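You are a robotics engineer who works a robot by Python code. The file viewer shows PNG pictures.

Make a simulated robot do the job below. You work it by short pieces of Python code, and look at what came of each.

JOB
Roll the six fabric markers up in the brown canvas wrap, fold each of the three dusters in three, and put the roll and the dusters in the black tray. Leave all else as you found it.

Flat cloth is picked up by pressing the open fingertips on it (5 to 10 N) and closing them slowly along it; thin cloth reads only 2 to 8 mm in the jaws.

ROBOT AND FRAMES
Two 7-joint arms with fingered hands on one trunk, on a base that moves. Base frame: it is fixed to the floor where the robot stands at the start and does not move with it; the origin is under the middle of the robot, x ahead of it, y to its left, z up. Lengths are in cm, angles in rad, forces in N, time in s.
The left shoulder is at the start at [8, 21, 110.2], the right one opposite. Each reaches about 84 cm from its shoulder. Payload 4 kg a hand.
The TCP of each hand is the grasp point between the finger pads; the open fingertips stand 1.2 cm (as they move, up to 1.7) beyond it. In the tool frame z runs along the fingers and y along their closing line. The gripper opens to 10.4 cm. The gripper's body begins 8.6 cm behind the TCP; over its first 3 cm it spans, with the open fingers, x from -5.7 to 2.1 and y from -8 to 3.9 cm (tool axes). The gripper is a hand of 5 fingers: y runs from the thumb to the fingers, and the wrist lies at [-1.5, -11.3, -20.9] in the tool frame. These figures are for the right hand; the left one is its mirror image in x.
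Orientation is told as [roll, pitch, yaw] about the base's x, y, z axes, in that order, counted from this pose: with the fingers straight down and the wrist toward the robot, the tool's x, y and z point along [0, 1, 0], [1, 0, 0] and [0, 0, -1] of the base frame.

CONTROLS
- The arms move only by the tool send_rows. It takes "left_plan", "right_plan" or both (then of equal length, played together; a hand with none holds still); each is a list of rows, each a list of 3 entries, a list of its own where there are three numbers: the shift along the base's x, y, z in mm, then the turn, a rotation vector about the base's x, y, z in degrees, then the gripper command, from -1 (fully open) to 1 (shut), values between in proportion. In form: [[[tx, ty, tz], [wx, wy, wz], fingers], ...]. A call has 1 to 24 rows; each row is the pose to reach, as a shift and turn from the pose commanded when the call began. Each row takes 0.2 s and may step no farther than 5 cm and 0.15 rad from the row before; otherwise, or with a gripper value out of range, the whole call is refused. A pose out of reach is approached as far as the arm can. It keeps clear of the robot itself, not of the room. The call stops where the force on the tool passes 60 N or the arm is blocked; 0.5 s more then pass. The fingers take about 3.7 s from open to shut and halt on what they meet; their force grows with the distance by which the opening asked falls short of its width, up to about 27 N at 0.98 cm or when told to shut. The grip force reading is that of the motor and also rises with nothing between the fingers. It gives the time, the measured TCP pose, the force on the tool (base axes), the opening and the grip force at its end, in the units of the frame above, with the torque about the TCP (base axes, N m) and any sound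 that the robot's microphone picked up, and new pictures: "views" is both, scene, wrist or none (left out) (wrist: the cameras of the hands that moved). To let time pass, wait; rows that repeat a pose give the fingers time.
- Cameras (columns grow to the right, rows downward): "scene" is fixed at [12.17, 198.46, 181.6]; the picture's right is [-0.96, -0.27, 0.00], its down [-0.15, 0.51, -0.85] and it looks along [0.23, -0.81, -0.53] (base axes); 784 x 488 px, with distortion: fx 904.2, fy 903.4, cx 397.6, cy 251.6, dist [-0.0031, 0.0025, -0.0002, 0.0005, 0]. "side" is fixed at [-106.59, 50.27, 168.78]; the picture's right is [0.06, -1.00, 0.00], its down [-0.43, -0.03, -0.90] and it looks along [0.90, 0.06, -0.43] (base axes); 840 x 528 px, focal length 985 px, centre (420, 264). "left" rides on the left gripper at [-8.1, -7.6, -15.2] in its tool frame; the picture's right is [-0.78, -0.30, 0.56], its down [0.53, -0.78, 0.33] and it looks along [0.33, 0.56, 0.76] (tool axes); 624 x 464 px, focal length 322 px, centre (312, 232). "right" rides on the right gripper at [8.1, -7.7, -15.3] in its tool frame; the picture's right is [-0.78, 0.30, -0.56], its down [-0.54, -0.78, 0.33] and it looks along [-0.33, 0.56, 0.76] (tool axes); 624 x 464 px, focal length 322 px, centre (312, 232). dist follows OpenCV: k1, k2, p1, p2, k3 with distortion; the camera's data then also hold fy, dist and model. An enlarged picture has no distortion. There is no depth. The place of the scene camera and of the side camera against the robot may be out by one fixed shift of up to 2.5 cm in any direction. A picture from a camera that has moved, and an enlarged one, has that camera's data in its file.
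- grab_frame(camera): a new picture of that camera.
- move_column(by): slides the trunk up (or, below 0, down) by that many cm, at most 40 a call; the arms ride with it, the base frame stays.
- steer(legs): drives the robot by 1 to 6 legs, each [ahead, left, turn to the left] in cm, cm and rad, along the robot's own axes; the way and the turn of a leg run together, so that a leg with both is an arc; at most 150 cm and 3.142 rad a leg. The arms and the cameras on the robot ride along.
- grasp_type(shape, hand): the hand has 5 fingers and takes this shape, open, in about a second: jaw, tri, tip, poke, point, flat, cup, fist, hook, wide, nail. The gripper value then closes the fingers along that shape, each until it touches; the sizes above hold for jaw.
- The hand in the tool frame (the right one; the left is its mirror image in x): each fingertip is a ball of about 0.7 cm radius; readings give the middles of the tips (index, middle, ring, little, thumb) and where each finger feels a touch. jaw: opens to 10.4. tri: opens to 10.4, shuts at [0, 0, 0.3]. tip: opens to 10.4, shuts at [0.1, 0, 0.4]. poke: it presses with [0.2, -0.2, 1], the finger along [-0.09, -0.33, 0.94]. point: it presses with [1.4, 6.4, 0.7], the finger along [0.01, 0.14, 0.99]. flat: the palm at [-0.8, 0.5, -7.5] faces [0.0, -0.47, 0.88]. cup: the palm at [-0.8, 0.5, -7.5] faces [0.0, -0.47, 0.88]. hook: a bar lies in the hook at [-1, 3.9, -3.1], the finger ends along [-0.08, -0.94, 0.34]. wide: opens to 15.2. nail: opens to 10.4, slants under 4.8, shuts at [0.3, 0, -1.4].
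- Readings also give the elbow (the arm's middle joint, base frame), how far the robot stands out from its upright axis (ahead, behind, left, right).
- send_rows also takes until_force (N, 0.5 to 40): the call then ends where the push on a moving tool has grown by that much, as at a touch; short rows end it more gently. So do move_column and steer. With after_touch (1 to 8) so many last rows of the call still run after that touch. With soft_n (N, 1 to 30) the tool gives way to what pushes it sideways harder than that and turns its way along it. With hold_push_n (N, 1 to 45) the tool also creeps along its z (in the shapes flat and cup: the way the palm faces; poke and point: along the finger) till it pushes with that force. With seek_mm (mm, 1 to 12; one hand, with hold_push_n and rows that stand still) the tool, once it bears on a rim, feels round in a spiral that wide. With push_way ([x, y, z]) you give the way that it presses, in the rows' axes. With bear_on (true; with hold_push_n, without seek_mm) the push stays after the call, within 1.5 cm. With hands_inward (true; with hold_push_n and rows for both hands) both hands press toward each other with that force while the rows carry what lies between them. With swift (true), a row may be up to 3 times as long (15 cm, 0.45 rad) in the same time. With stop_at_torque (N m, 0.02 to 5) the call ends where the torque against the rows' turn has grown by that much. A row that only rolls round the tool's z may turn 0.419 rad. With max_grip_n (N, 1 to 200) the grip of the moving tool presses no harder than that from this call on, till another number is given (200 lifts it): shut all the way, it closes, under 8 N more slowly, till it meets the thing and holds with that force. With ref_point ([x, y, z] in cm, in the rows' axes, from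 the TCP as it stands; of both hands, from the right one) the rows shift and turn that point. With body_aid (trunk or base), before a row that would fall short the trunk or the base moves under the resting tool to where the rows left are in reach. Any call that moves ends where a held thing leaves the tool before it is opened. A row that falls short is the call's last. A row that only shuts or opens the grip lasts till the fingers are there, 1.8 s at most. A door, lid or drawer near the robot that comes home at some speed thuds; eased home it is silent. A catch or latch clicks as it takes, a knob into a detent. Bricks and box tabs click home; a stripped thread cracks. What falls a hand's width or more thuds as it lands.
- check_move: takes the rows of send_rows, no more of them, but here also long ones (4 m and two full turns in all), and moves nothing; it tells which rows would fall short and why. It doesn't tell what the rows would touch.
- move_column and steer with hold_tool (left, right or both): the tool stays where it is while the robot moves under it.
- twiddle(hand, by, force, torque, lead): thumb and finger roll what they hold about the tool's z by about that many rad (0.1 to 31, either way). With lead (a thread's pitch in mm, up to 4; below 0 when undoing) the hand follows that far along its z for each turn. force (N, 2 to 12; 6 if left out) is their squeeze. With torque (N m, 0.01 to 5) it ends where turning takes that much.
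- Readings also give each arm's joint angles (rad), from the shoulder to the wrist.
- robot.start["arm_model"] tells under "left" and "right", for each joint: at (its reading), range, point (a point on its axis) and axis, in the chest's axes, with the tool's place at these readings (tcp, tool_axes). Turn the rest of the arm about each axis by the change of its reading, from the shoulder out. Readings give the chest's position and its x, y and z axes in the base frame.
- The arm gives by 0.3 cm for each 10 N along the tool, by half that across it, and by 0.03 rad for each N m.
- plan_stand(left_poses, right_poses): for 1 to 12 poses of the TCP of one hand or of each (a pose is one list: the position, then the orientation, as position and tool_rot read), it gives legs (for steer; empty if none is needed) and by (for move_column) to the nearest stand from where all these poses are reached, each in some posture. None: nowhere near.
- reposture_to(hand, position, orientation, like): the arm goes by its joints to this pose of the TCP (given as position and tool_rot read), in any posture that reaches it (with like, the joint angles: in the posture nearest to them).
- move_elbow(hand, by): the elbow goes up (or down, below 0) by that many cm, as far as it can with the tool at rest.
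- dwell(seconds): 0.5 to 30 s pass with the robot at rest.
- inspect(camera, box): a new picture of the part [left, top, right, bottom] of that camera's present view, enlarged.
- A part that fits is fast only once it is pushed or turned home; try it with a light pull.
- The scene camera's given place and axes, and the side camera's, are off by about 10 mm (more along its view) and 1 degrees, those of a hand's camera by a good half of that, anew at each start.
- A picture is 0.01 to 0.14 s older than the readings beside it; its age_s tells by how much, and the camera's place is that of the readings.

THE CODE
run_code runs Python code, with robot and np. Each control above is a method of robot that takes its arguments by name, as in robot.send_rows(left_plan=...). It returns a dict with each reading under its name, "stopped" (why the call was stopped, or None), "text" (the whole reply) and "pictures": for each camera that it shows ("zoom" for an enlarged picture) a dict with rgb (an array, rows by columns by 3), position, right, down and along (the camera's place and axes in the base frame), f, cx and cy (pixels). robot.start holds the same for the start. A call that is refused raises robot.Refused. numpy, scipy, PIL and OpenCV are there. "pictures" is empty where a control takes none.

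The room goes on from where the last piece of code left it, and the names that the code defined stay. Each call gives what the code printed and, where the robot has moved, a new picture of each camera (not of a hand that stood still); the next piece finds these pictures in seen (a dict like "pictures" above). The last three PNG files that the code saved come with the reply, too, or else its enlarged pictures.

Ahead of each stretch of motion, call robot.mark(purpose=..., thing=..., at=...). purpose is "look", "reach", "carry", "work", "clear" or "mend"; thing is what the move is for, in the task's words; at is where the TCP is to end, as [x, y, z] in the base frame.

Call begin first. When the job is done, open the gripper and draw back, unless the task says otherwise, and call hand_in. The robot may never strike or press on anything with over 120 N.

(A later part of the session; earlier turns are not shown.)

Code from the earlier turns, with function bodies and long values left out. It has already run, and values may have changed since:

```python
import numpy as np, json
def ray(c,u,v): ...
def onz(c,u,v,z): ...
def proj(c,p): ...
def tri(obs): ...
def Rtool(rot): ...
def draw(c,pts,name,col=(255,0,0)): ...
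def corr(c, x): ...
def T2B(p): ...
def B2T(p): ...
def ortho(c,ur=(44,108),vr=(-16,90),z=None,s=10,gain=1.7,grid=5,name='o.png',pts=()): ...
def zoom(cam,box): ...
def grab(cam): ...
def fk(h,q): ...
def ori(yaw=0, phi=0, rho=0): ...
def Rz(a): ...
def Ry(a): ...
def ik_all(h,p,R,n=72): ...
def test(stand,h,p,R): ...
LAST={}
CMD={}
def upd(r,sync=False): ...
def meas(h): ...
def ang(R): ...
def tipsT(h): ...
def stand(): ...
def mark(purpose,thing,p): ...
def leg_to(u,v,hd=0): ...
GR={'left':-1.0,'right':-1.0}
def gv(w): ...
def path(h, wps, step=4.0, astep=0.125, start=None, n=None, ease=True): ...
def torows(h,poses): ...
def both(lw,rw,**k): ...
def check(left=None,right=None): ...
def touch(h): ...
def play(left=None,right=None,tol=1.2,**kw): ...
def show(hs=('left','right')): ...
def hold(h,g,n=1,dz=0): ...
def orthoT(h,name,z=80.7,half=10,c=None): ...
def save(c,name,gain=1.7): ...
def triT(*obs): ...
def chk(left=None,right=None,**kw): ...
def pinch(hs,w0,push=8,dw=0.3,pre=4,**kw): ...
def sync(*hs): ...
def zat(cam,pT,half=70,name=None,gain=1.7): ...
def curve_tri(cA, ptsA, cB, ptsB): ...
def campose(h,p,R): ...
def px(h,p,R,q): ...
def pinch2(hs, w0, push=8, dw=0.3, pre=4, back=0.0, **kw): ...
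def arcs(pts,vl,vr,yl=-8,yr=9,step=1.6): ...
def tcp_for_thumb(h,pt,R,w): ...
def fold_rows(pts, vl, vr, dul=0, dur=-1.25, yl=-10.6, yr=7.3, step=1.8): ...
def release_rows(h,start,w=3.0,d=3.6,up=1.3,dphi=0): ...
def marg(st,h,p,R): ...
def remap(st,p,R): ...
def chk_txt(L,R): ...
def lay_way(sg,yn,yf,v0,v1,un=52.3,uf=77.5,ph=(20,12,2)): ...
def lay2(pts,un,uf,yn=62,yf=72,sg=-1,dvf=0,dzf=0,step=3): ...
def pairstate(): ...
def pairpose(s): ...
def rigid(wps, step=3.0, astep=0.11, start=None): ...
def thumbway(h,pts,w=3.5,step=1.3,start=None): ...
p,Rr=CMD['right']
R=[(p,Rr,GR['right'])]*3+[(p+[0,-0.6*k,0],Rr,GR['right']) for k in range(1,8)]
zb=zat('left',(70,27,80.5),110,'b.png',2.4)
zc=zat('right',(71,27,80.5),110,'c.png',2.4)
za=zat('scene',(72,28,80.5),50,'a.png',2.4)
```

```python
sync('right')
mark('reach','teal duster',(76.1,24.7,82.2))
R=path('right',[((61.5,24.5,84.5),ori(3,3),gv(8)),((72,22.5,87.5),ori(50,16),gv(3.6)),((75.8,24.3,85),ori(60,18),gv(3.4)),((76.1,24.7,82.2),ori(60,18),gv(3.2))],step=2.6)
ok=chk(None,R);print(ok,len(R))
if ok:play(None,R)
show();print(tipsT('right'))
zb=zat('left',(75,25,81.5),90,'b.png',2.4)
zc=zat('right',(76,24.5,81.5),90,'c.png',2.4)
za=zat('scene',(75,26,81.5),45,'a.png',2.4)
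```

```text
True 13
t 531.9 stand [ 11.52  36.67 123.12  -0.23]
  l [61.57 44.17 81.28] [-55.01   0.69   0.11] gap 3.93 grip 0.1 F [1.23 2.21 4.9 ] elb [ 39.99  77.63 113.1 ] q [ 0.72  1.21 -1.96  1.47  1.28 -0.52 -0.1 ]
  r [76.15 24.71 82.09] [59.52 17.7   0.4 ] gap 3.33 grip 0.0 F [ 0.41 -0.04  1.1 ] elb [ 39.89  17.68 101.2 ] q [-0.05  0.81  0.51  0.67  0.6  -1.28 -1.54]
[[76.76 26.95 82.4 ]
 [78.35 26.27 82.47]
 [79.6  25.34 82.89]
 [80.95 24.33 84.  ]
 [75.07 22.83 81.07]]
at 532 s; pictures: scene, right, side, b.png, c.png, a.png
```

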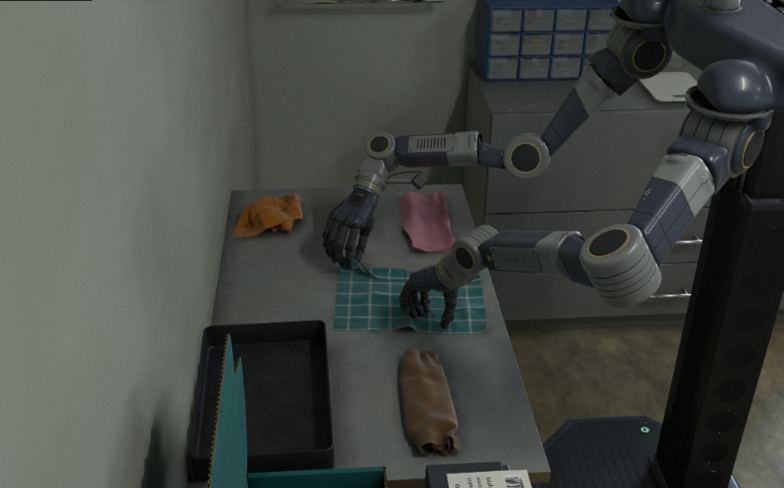

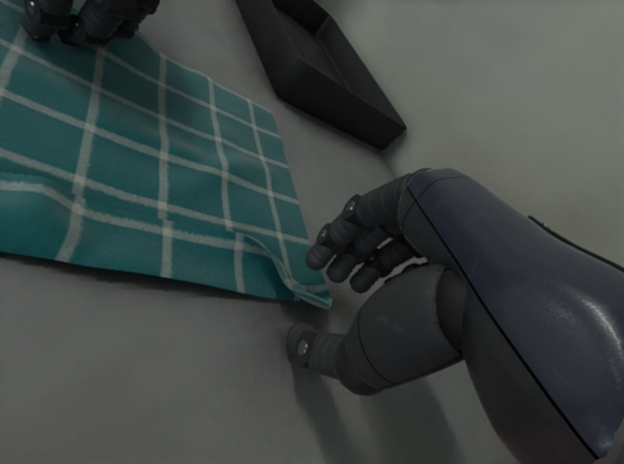

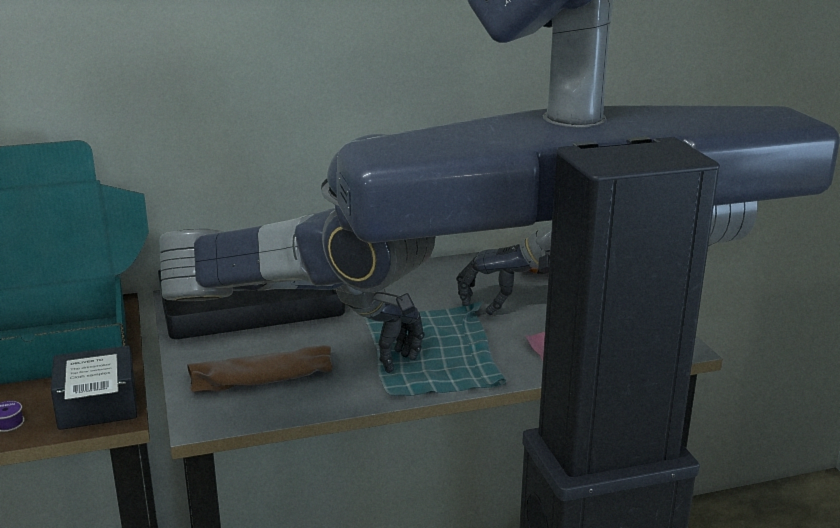

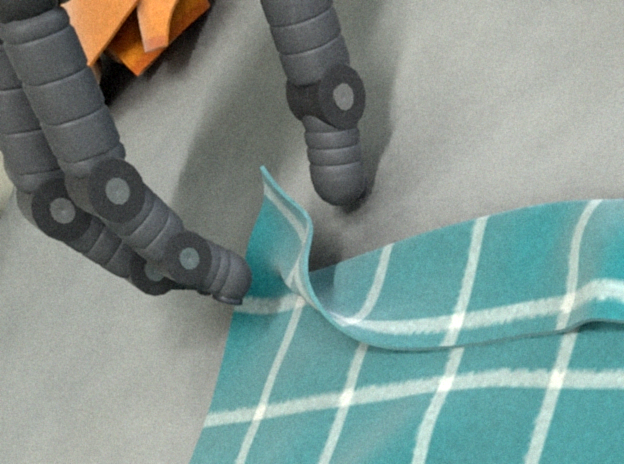

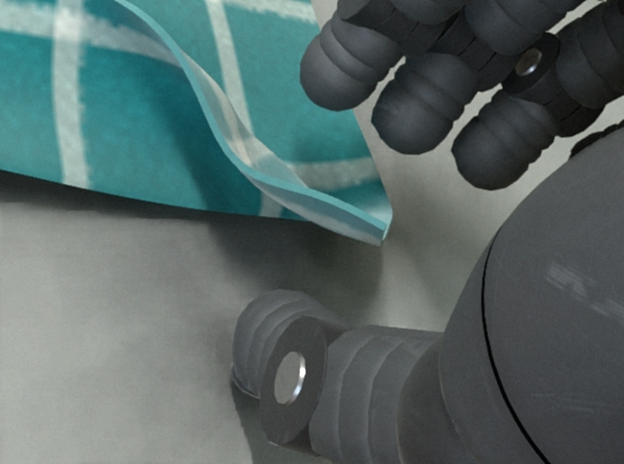

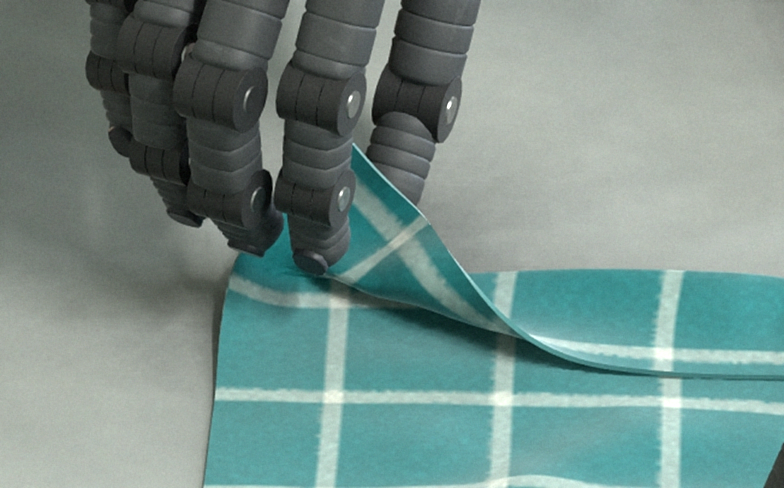

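```python
sync('right')
p,Rr=CMD['right']
rows=[(p+np.array([0.1,0,0.1])*k/8,Rr,gv(3.2*(1-k/8))) for k in range(1,9)];rows+=[(rows[-1][0],Rr,1)]
play(None,rows,max_grip_n=14);show(['right'])
if LAST['right_finger_gap']>0.3:
    mark('work','teal duster',(75.5,23.5,91))
    R=path('right',[((76.2,24,85.5),ori(60,18),None),((75.5,23.5,91),ori(58,18),None)],step=1.6)
    if chk(None,R):play(None,R)
show()
zb=zat('left',(66,27,83),190,'b.png',2.4)
save(grab('right'),'c.png',2.4)
za=zat('scene',(65,30,83),95,'a.png',2.4)
```

```text
t 536.2 stand [ 11.52  36.67 123.12  -0.23]
  r [76.19 24.68 82.19] [59.98 17.59  0.4 ] gap 0.35 grip 13.7 F [-0.42 -0.27 -0.8 ] elb [ 40.08  17.62 101.4 ] q [-0.05  0.82  0.51  0.66  0.6  -1.28 -1.54]
t 538.1 stand [ 11.52  36.67 123.11  -0.23]
  l [61.57 44.15 81.3 ] [-55.01   0.63   0.11] gap 3.84 grip 0.0 F [0.02 2.12 5.1 ] elb [ 40.09  77.59 113.1 ] q [ 0.71  1.2  -1.95  1.47  1.28 -0.52 -0.1 ]
  r [75.45 23.49 91.03] [58.32 17.82 -0.17] gap 0.21 grip 14.2 F [-0.51  1.25 -2.4 ] elb [ 39.95  18.73 101.4 ] q [-0.1   0.82  0.53  0.98  0.55 -1.48 -1.33]
at 538 s; pictures: scene, right, side, b.png, c.png, a.png
```

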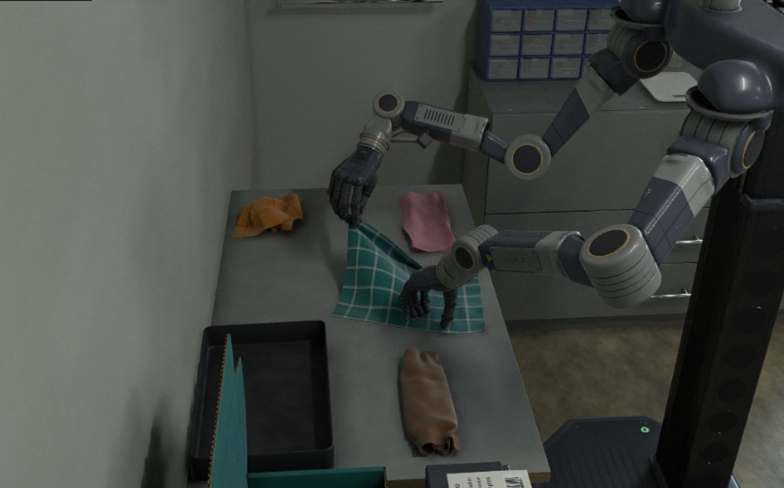

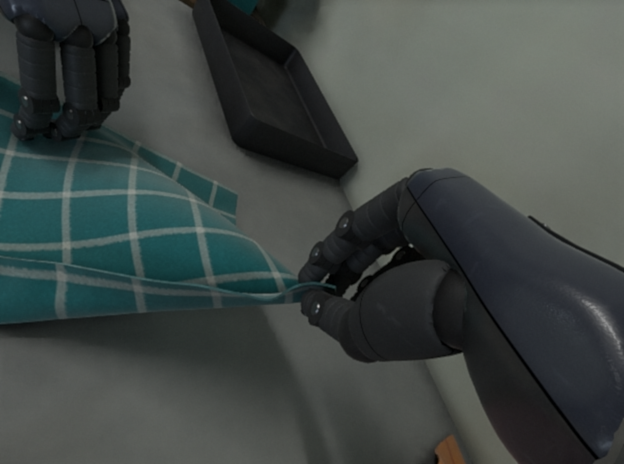

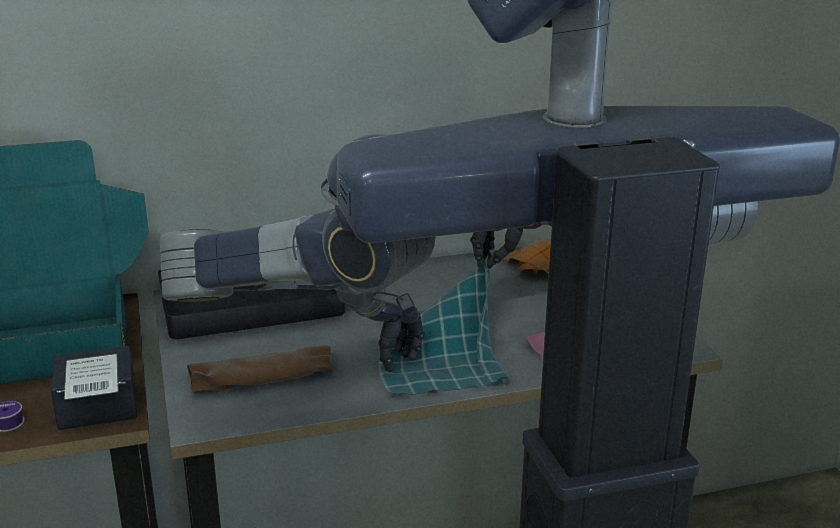

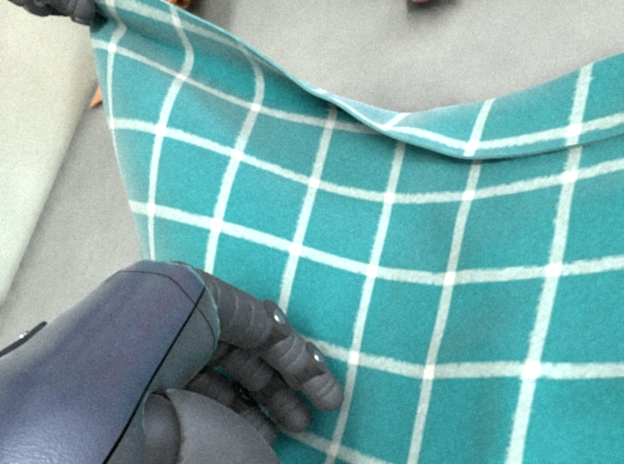

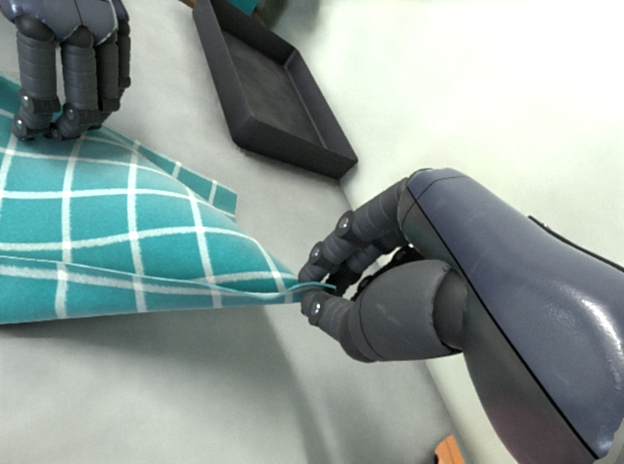

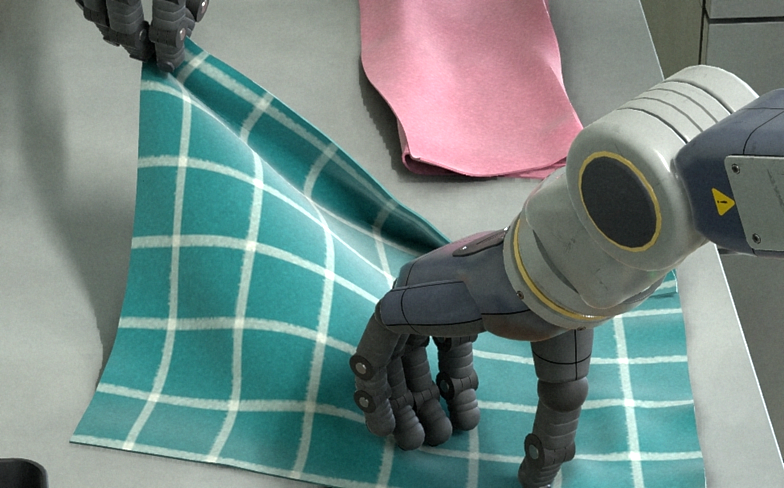

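```python
zb=zat('left',(59,29,82),120,'b.png',2.4)
zd=zat('side',(60,29,83),45,'d.png',2.4)
zc=zat('right',(63,28,83),130,'c.png',2.4)
```

```text
at 539 s; pictures: b.png, d.png, c.png
```

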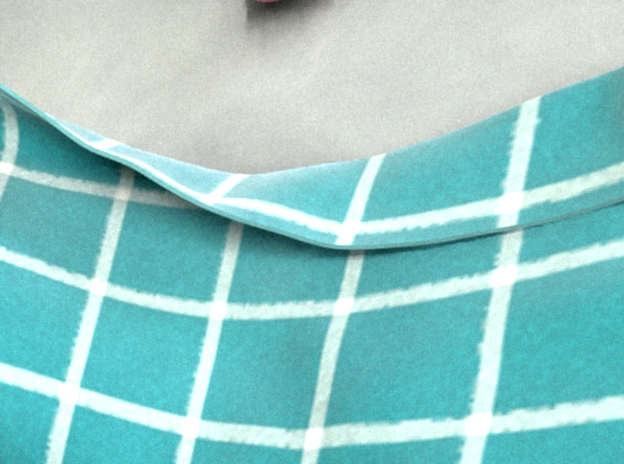

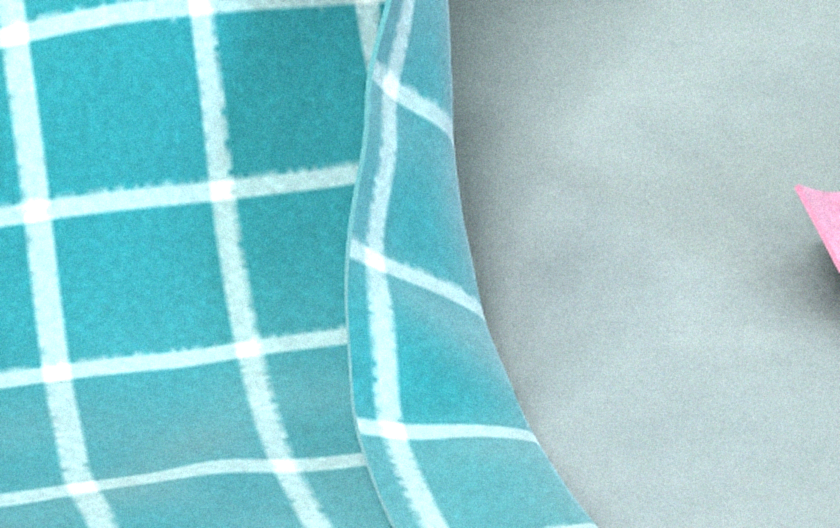

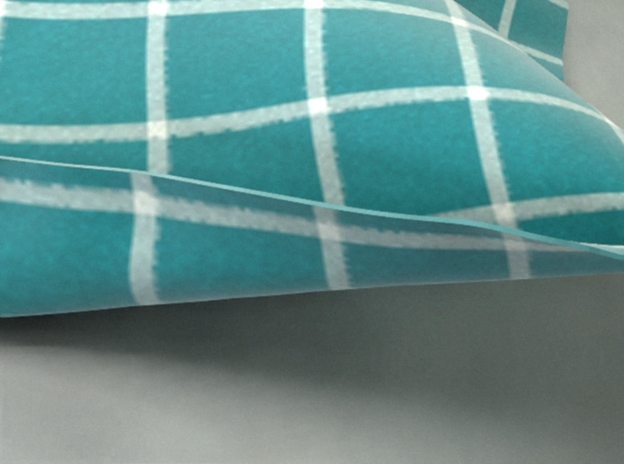

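```python
print('s6 edge',triT((zb,342,246),(zd,357,427)))
print('s5 edge',triT((zb,207,204),(zd,350,250)))
print('s4 edge',triT((zb,97,150),(zd,371,70)))
print('s6 fold',triT((zb,378,155),(zd,533,437)))
print('s5 fold',triT((zb,243,175),(zd,482,311)))
print('s6 body',triT((zb,344,305),(zd,285,466)))
print('s5 body',triT((zb,218,310),(zd,248,348)))
print('s4 body',triT((zb,98,288),(zd,221,190)))
for P in [triT((zb,207,204),(zd,350,250))[0],triT((zb,97,150),(zd,371,70))[0]]:print(proj(zc,T2B(P)))
```

```text
s6 edge (array([58.34, 30.89, 80.88]), [0.11, 0.11])
s5 edge (array([61.56, 29.99, 82.77]), [0.08, 0.08])
s4 edge (array([64.39, 28.67, 84.77]), [0.12, 0.12])
s6 fold (array([57.99, 27.5 , 80.31]), [0.11, 0.11])
s5 fold (array([62.01, 27.06, 80.76]), [0.11, 0.11])
s6 body (array([58.33, 32.3 , 80.27]), [0.12, 0.12])
s5 body (array([62.01, 31.8 , 80.68]), [0.1, 0.1])
s4 body (array([65.39, 31.26, 82.22]), [0.08, 0.08])
[-72.18 151.1 ]
[114.28 166.08]
at 539 s; pictures: none, as the robot has not moved
```

```python
sync('left')
mark('reach','teal duster',(61,29.1,82.35))
L=path('left',[((61.3,43,85.5),ori(-58,4),gv(4)),((60.8,32.5,87),ori(-73,13),gv(4.2)),((60.9,29.6,84.8),ori(-75,15),gv(4.2)),((61,29.2,82.35),ori(-75,15),gv(4.2))],step=2.4)
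p,Rr,g=L[-1]
L2=path('left',[((61,27.6,84.2),None,1),((61,24.6,82.5),None,1)],step=1.3,start=(p,Rr,1))
t=chk_txt(L+L2,hold('right',GR['right'],len(L)+len(L2)));print(len(L),t)
if t.startswith('every'):play(L)
show();print(tipsT('left'))
zb=zat('left',(60,29,82),120,'b.png',2.4)
zd=zat('side',(60,29,83),45,'d.png',2.4)
zc=zat('right',(62,28,83),130,'c.png',2.4)
```

```text
10 every row is in reach
t 541.7 stand [ 11.52  36.67 123.21  -0.23]
  l [61.1  29.22 82.19] [-75.06  15.18   0.  ] gap 4.03 grip 0.1 F [ 0.23  3.   -0.6 ] elb [ 42.2   69.91 107.3 ] q [ 0.42  1.   -1.71  1.23  1.72 -0.49 -0.83]
  r [75.48 23.47 90.97] [58.32 17.88 -0.17] gap 0.21 grip 13.9 F [ 0.6  -1.28 -0.6 ] elb [ 39.86  18.76 101.4 ] q [-0.1   0.81  0.53  0.98  0.55 -1.48 -1.33]
[[61.26 26.42 82.6 ]
 [62.89 26.72 82.55]
 [64.41 27.22 82.84]
 [65.92 27.9  84.22]
 [60.4  31.83 81.17]]
at 542 s; pictures: scene, left, side, b.png, d.png, c.png
```

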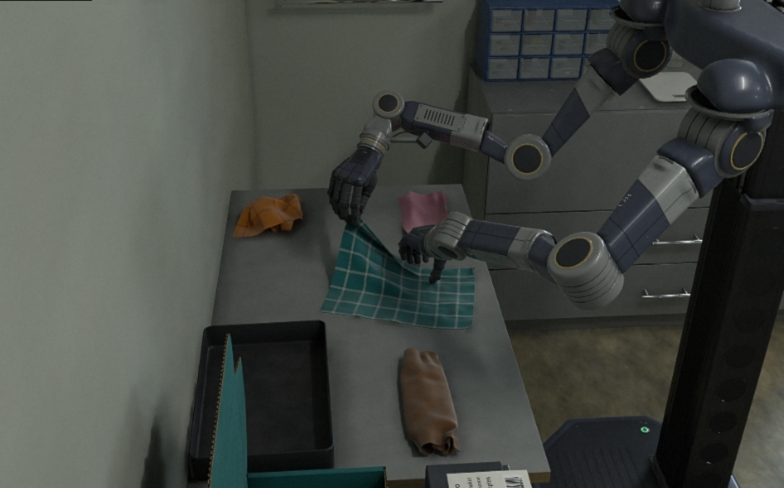

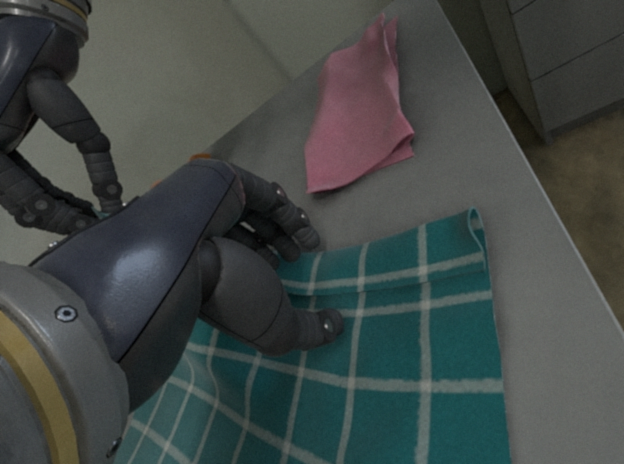

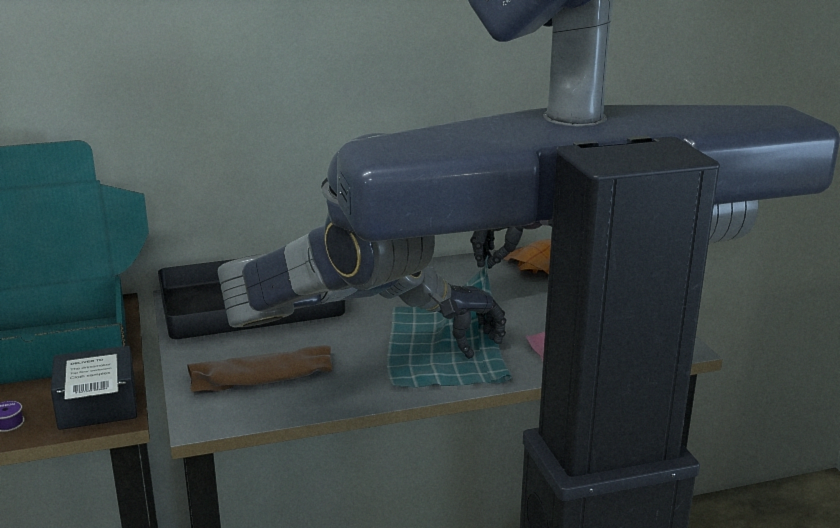

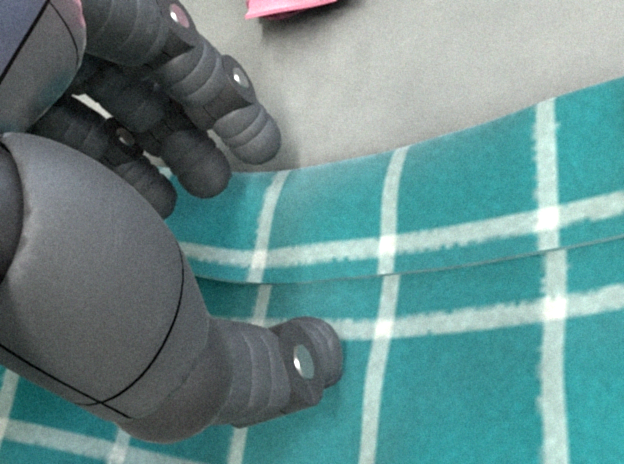

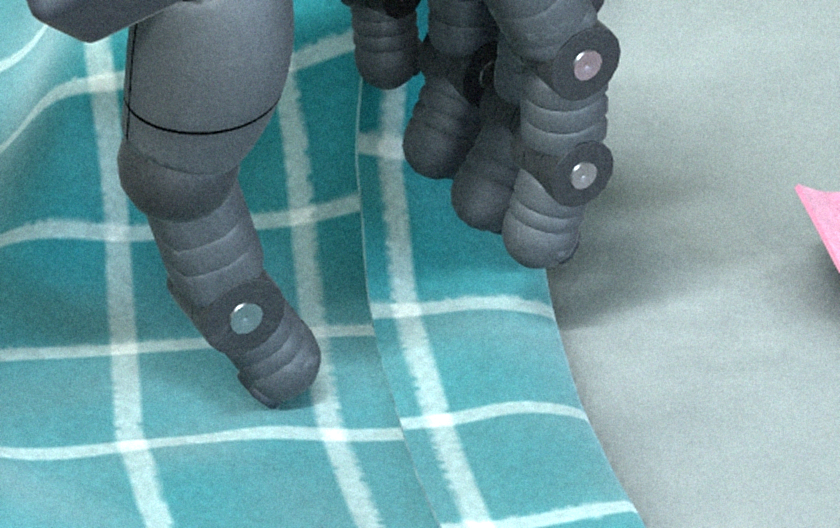

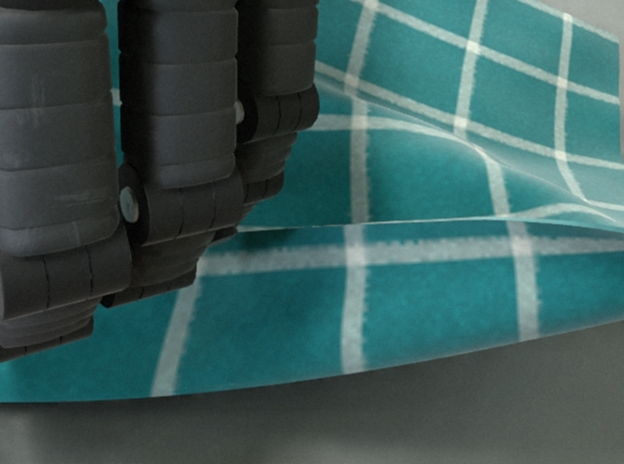

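```python
sync()
mark('mend','teal duster',(73,24.5,95.3))
p,Rr=CMD['left']
play([(p+[0,0,-0.2],Rr,GR['left'])]*4,hold_push_n=4,bear_on=True)
R=path('right',[((73,24.5,95.3),ori(56,20),None)],step=1.3)
if chk(None,R):play(None,R)
show();print(tipsT('left'))
zb=zat('left',(60,29,82),120,'b.png',2.4)
zd=zat('side',(60,29,83),45,'d.png',2.4)
save(grab('right'),'c.png',2.4)
```

```text
> ['left_mean force: [-0.54, 2.65, 4.06]', 'right_mean force: [1.6, -1.13, -0.45]']
t 544.4 stand [ 11.52  36.67 123.21  -0.23]
  l [61.07 29.23 81.97] [-75.01  15.13  -0.  ] gap 4.16 grip 0.0 F [0.44 2.39 3.7 ] elb [ 42.17  69.82 107.2 ] q [ 0.42  1.   -1.71  1.23  1.72 -0.49 -0.84]
    touch [None, None, None, None, [-0.42, -3.16, 1.18]]
  r [72.93 24.57 95.39] [56.2  20.11 -0.23] gap 0.21 grip 14.0 F [ 0.44 -0.26 -1.3 ] elb [ 38.24  19.88 100.1 ] q [-0.17  0.75  0.54  1.24  0.58 -1.57 -1.19]
[[61.23 26.43 82.38]
 [62.85 26.73 82.32]
 [64.37 27.24 82.62]
 [65.88 27.91 84.  ]
 [60.34 31.82 80.92]]
at 545 s; pictures: scene, right, side, b.png, d.png, c.png
```

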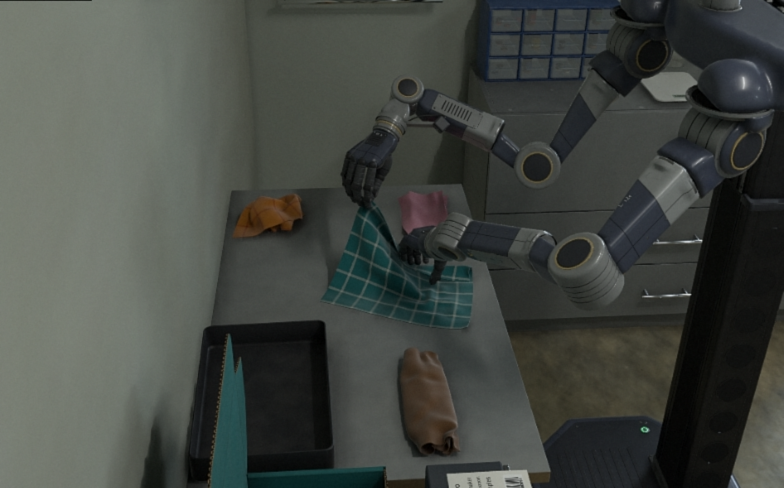

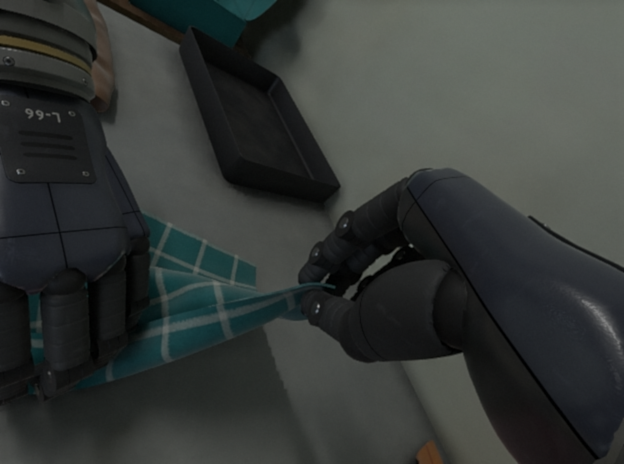

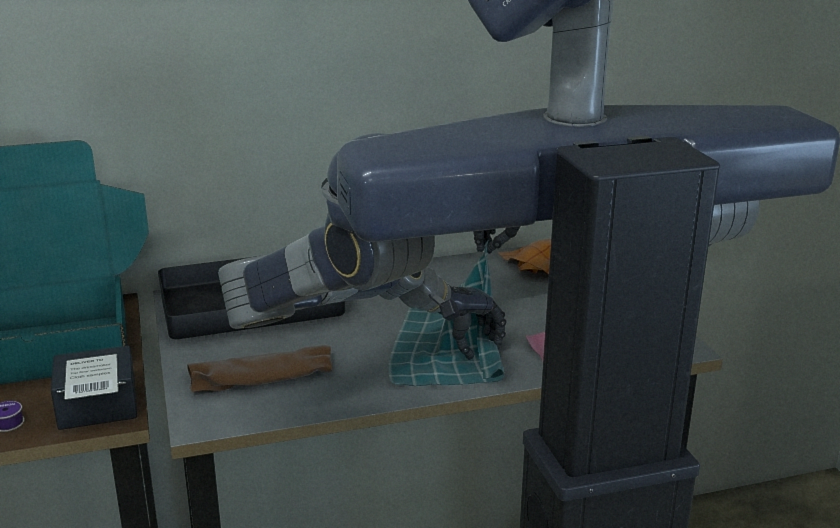

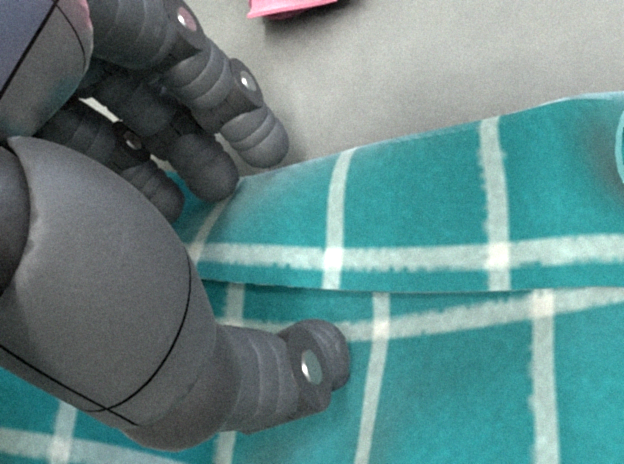

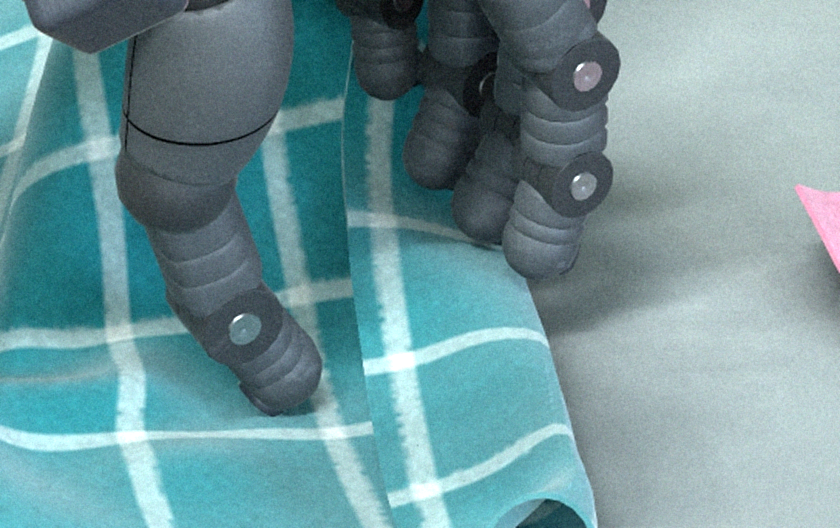

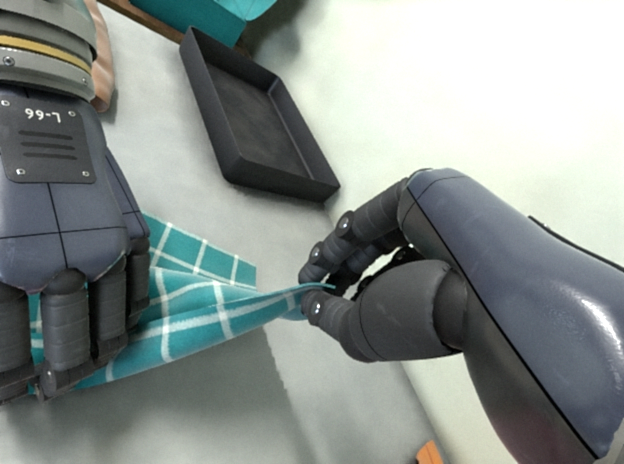

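```python
print('s6 edge',triT((zb,332,288),(zd,364,366)))
print('s7 edge',triT((zb,498,290),(zd,388,500)))
print('s5 edge',triT((zb,185,277),(zd,347,216)))
print('s6 fold',triT((zb,347,148),(zd,543,336)))
print('s6 body',triT((zb,378,330),(zd,330,432)))
print('s5 body',triT((zb,233,330),(zd,297,293)))
```

```text
s6 edge (array([60.03, 30.13, 81.11]), [0.11, 0.11])
s7 edge (array([56.29, 30.94, 80.46]), [0.14, 0.14])
s5 edge (array([63.86, 29.19, 82.14]), [0.08, 0.08])
s6 fold (array([59.1 , 26.91, 81.81]), [0.14, 0.14])
s6 body (array([59.4 , 30.97, 80.16]), [0.14, 0.14])
s5 body (array([63.01, 30.45, 81.1 ]), [0.1, 0.1])
at 545 s; pictures: none, as the robot has not moved
```

```python
sync()
mark('mend','teal duster',(73,27,106))
Lw=[((59.8,29.5,85.5),ori(-74,14),gv(4.2)),((58,38,90),ori(-60,12),gv(4)),((66,50,91),ori(-38,12),gv(4))]
Rw=[((73,24.5,95.6),ori(56,20),None),((73,25,98),ori(58,21),None),((73,27,106),ori(62,25),None)]
L,R=both(Lw,Rw,step=2.5)
t=chk_txt(L,R);print(len(L),t)
if t.startswith('every'):play(L,R)
show()
za=zat('scene',(72,31,90),120,'a.png',2.4)
zd=zat('side',(72,31,90),90,'d.png',2.4)
zb=zat('left',(73,32,86),220,'b.png',2.4)
```

```text
13 every row is in reach
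t 548.2 stand [ 11.52  36.67 123.12  -0.23]
  l [66.01 49.94 90.81] [-38.11  12.09  -0.11] gap 4.03 grip 0.1 F [ 0.14  1.86 -1.  ] elb [ 34.39  82.42 114.1 ] q [ 0.97  1.25 -1.8   1.66  1.07 -0.53  0.19]
  r [ 73.09  27.03 105.98] [61.59 24.92  0.23] gap 0.21 grip 14.1 F [-1.09 -0.67 -0.5 ] elb [ 42.25  20.66 104.2 ] q [-0.17  0.95  0.53  1.26  0.61 -1.74 -1.09]
at 549 s; pictures: scene, right, left, side, a.png, d.png, b.png
```

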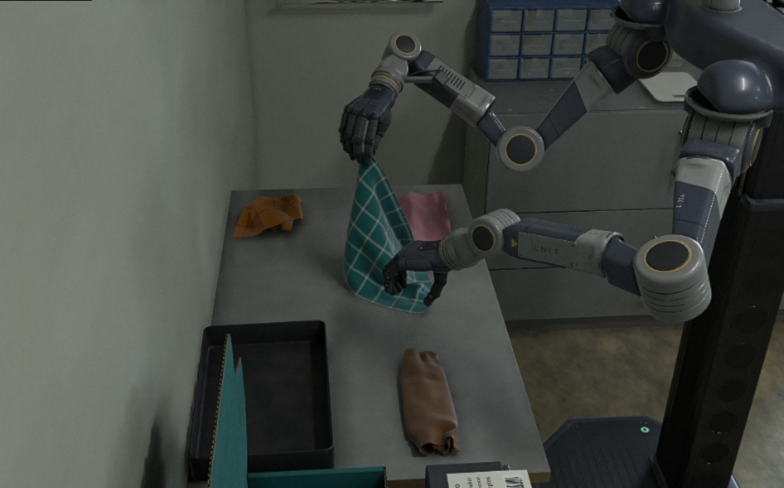

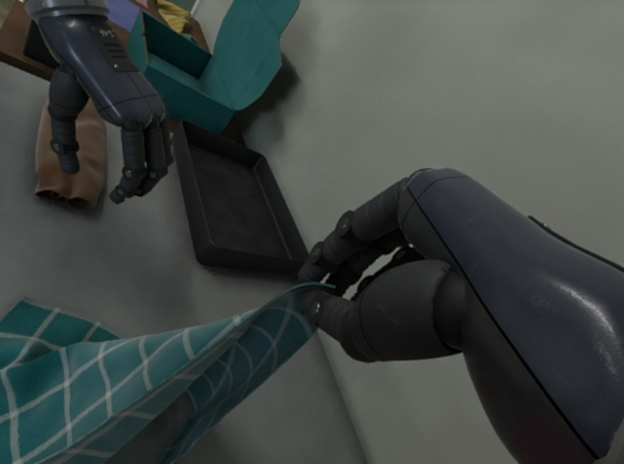

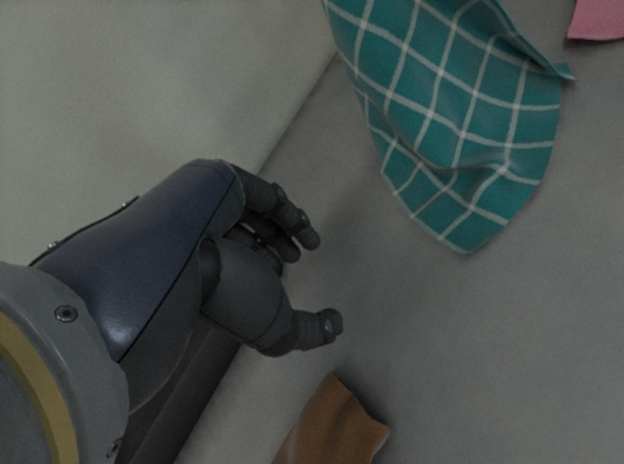

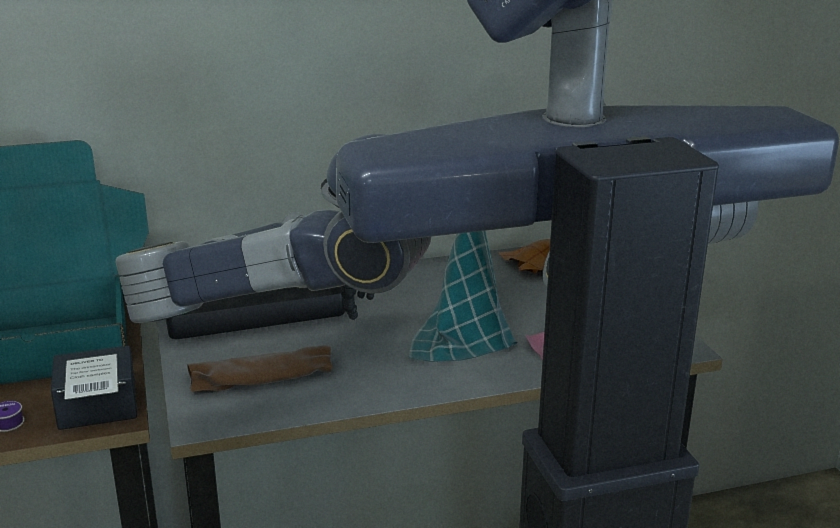

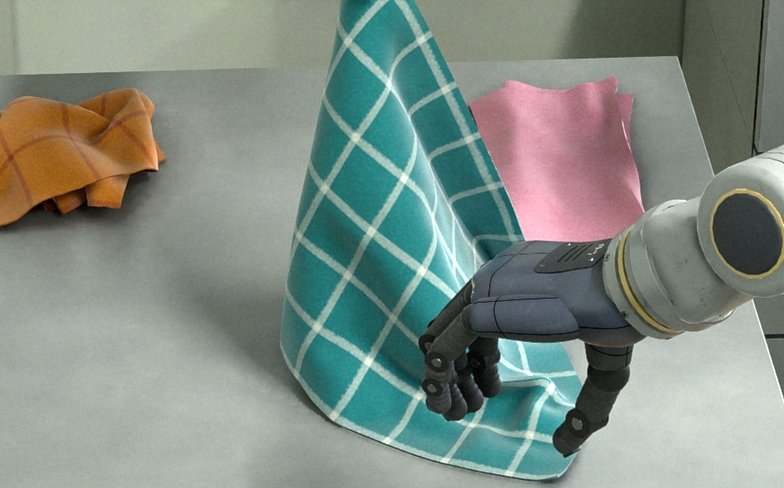

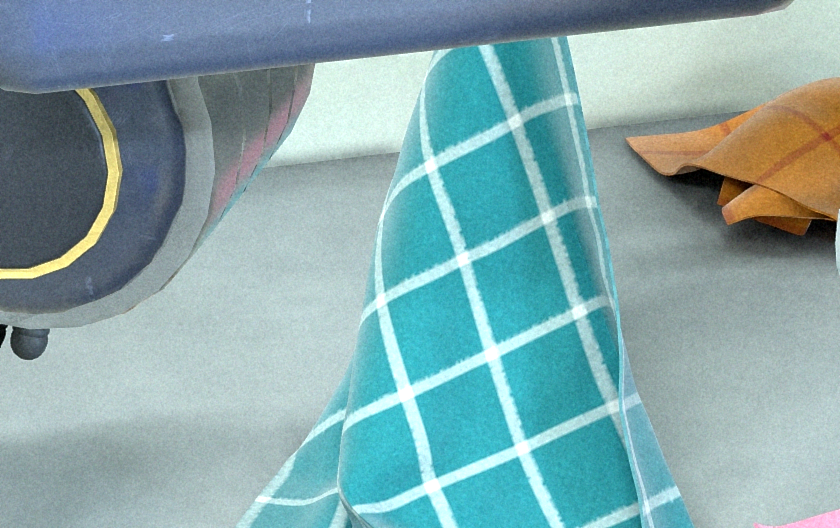

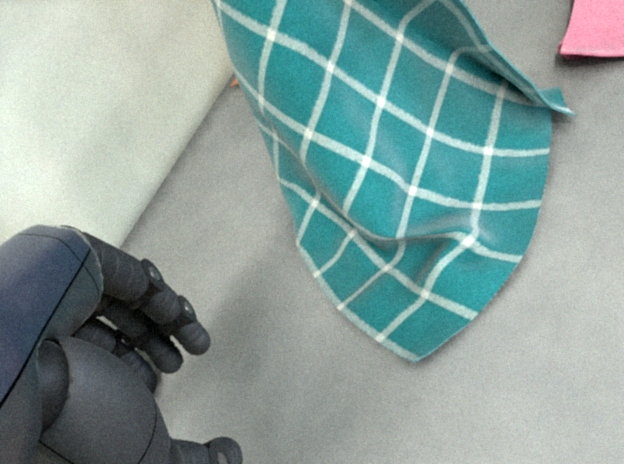

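```python
zb=zat('left',(62,26,83),75,'b.png',2.4)
zd=zat('side',(63,26,84),42,'d.png',2.4)
za=zat('scene',(63,27,83),45,'a.png',2.4)
```

```text
at 551 s; pictures: b.png, d.png, a.png
```

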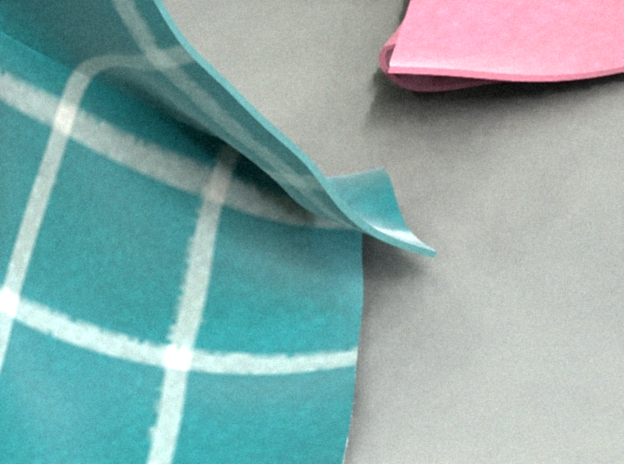

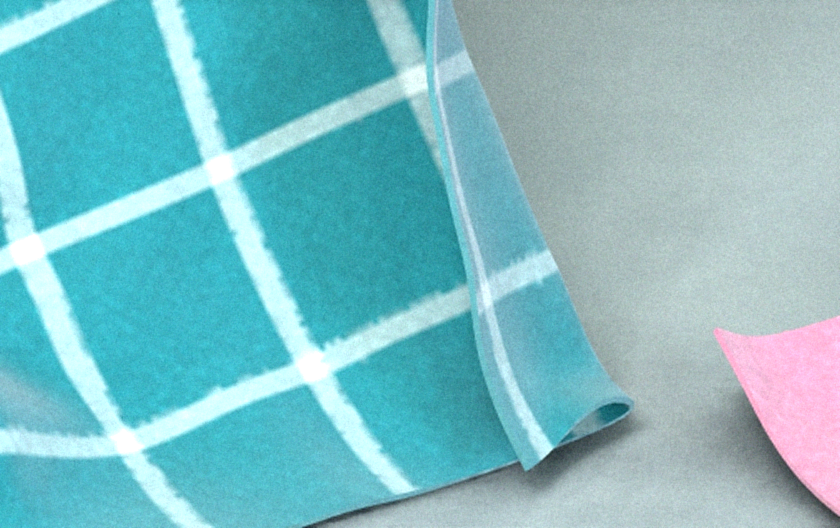

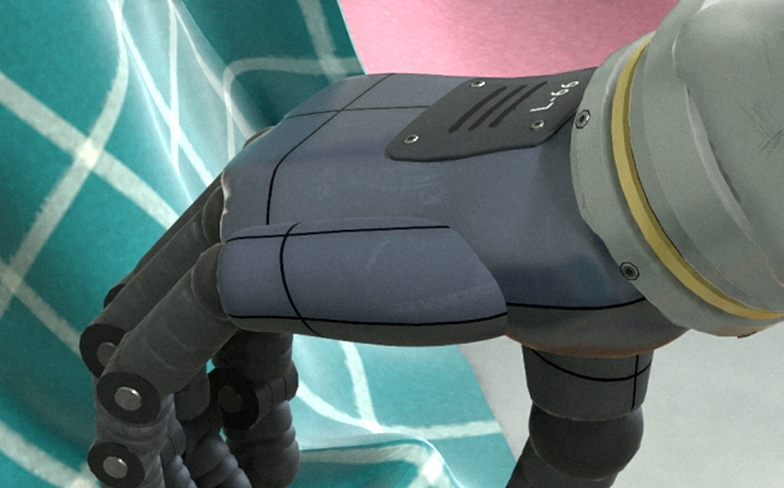

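```python
print('C',triT((zb,437,254),(zd,527,470)))
print('loop',triT((zb,387,172),(zd,632,405)))
print('side stripe',triT((zb,415,235),(zd,547,450)))
print('s7 edge',triT((zb,322,178),(zd,476,302)))
print('s6 edge',triT((zb,188,48),(zd,430,72)))
print('s7 body1',triT((zb,213,188),(zd,500,290)))
print('s7 body2',triT((zb,178,357),(zd,313,366)))
print('body edge',triT((zb,357,360),(zd,402,492)))
print('s6 body',triT((zb,62,120),(zd,415,80)))
```

```text
C (array([60.87, 24.65, 80.84]), [0.08, 0.08])
loop (array([62.48, 22.03, 80.86]), [0.04, 0.04])
side stripe (array([61.39, 24.07, 80.87]), [0.08, 0.08])
s7 edge (array([62.32, 25.19, 83.56]), [0.07, 0.07])
s6 edge (array([63.81, 25.7 , 87.42]), [0.02, 0.02])
s7 body1 (array([64.96, 23.62, 82.3 ]), [0.19, 0.19])
s7 body2 (array([64.5 , 27.41, 81.43]), [0.07, 0.07])
body edge (array([61.63, 26.73, 80.28]), [0.06, 0.06])
s6 body (array([66.85, 24.75, 85.7 ]), [0.07, 0.07])
at 551 s; pictures: none, as the robot has not moved
```

```python
sync()
R=path('right',[((71,26.5,109.3),ori(62,27),None)],step=1.3)
if chk(None,R):play(None,R)
zb=zat('left',(65,25,85),110,'b.png',2.4)
zd=zat('side',(65,25,86),50,'d.png',2.4)
za=zat('scene',(68,29,88),90,'a.png',2.4)
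```

```text
at 552 s; pictures: scene, right, side, b.png, d.png, a.png
```

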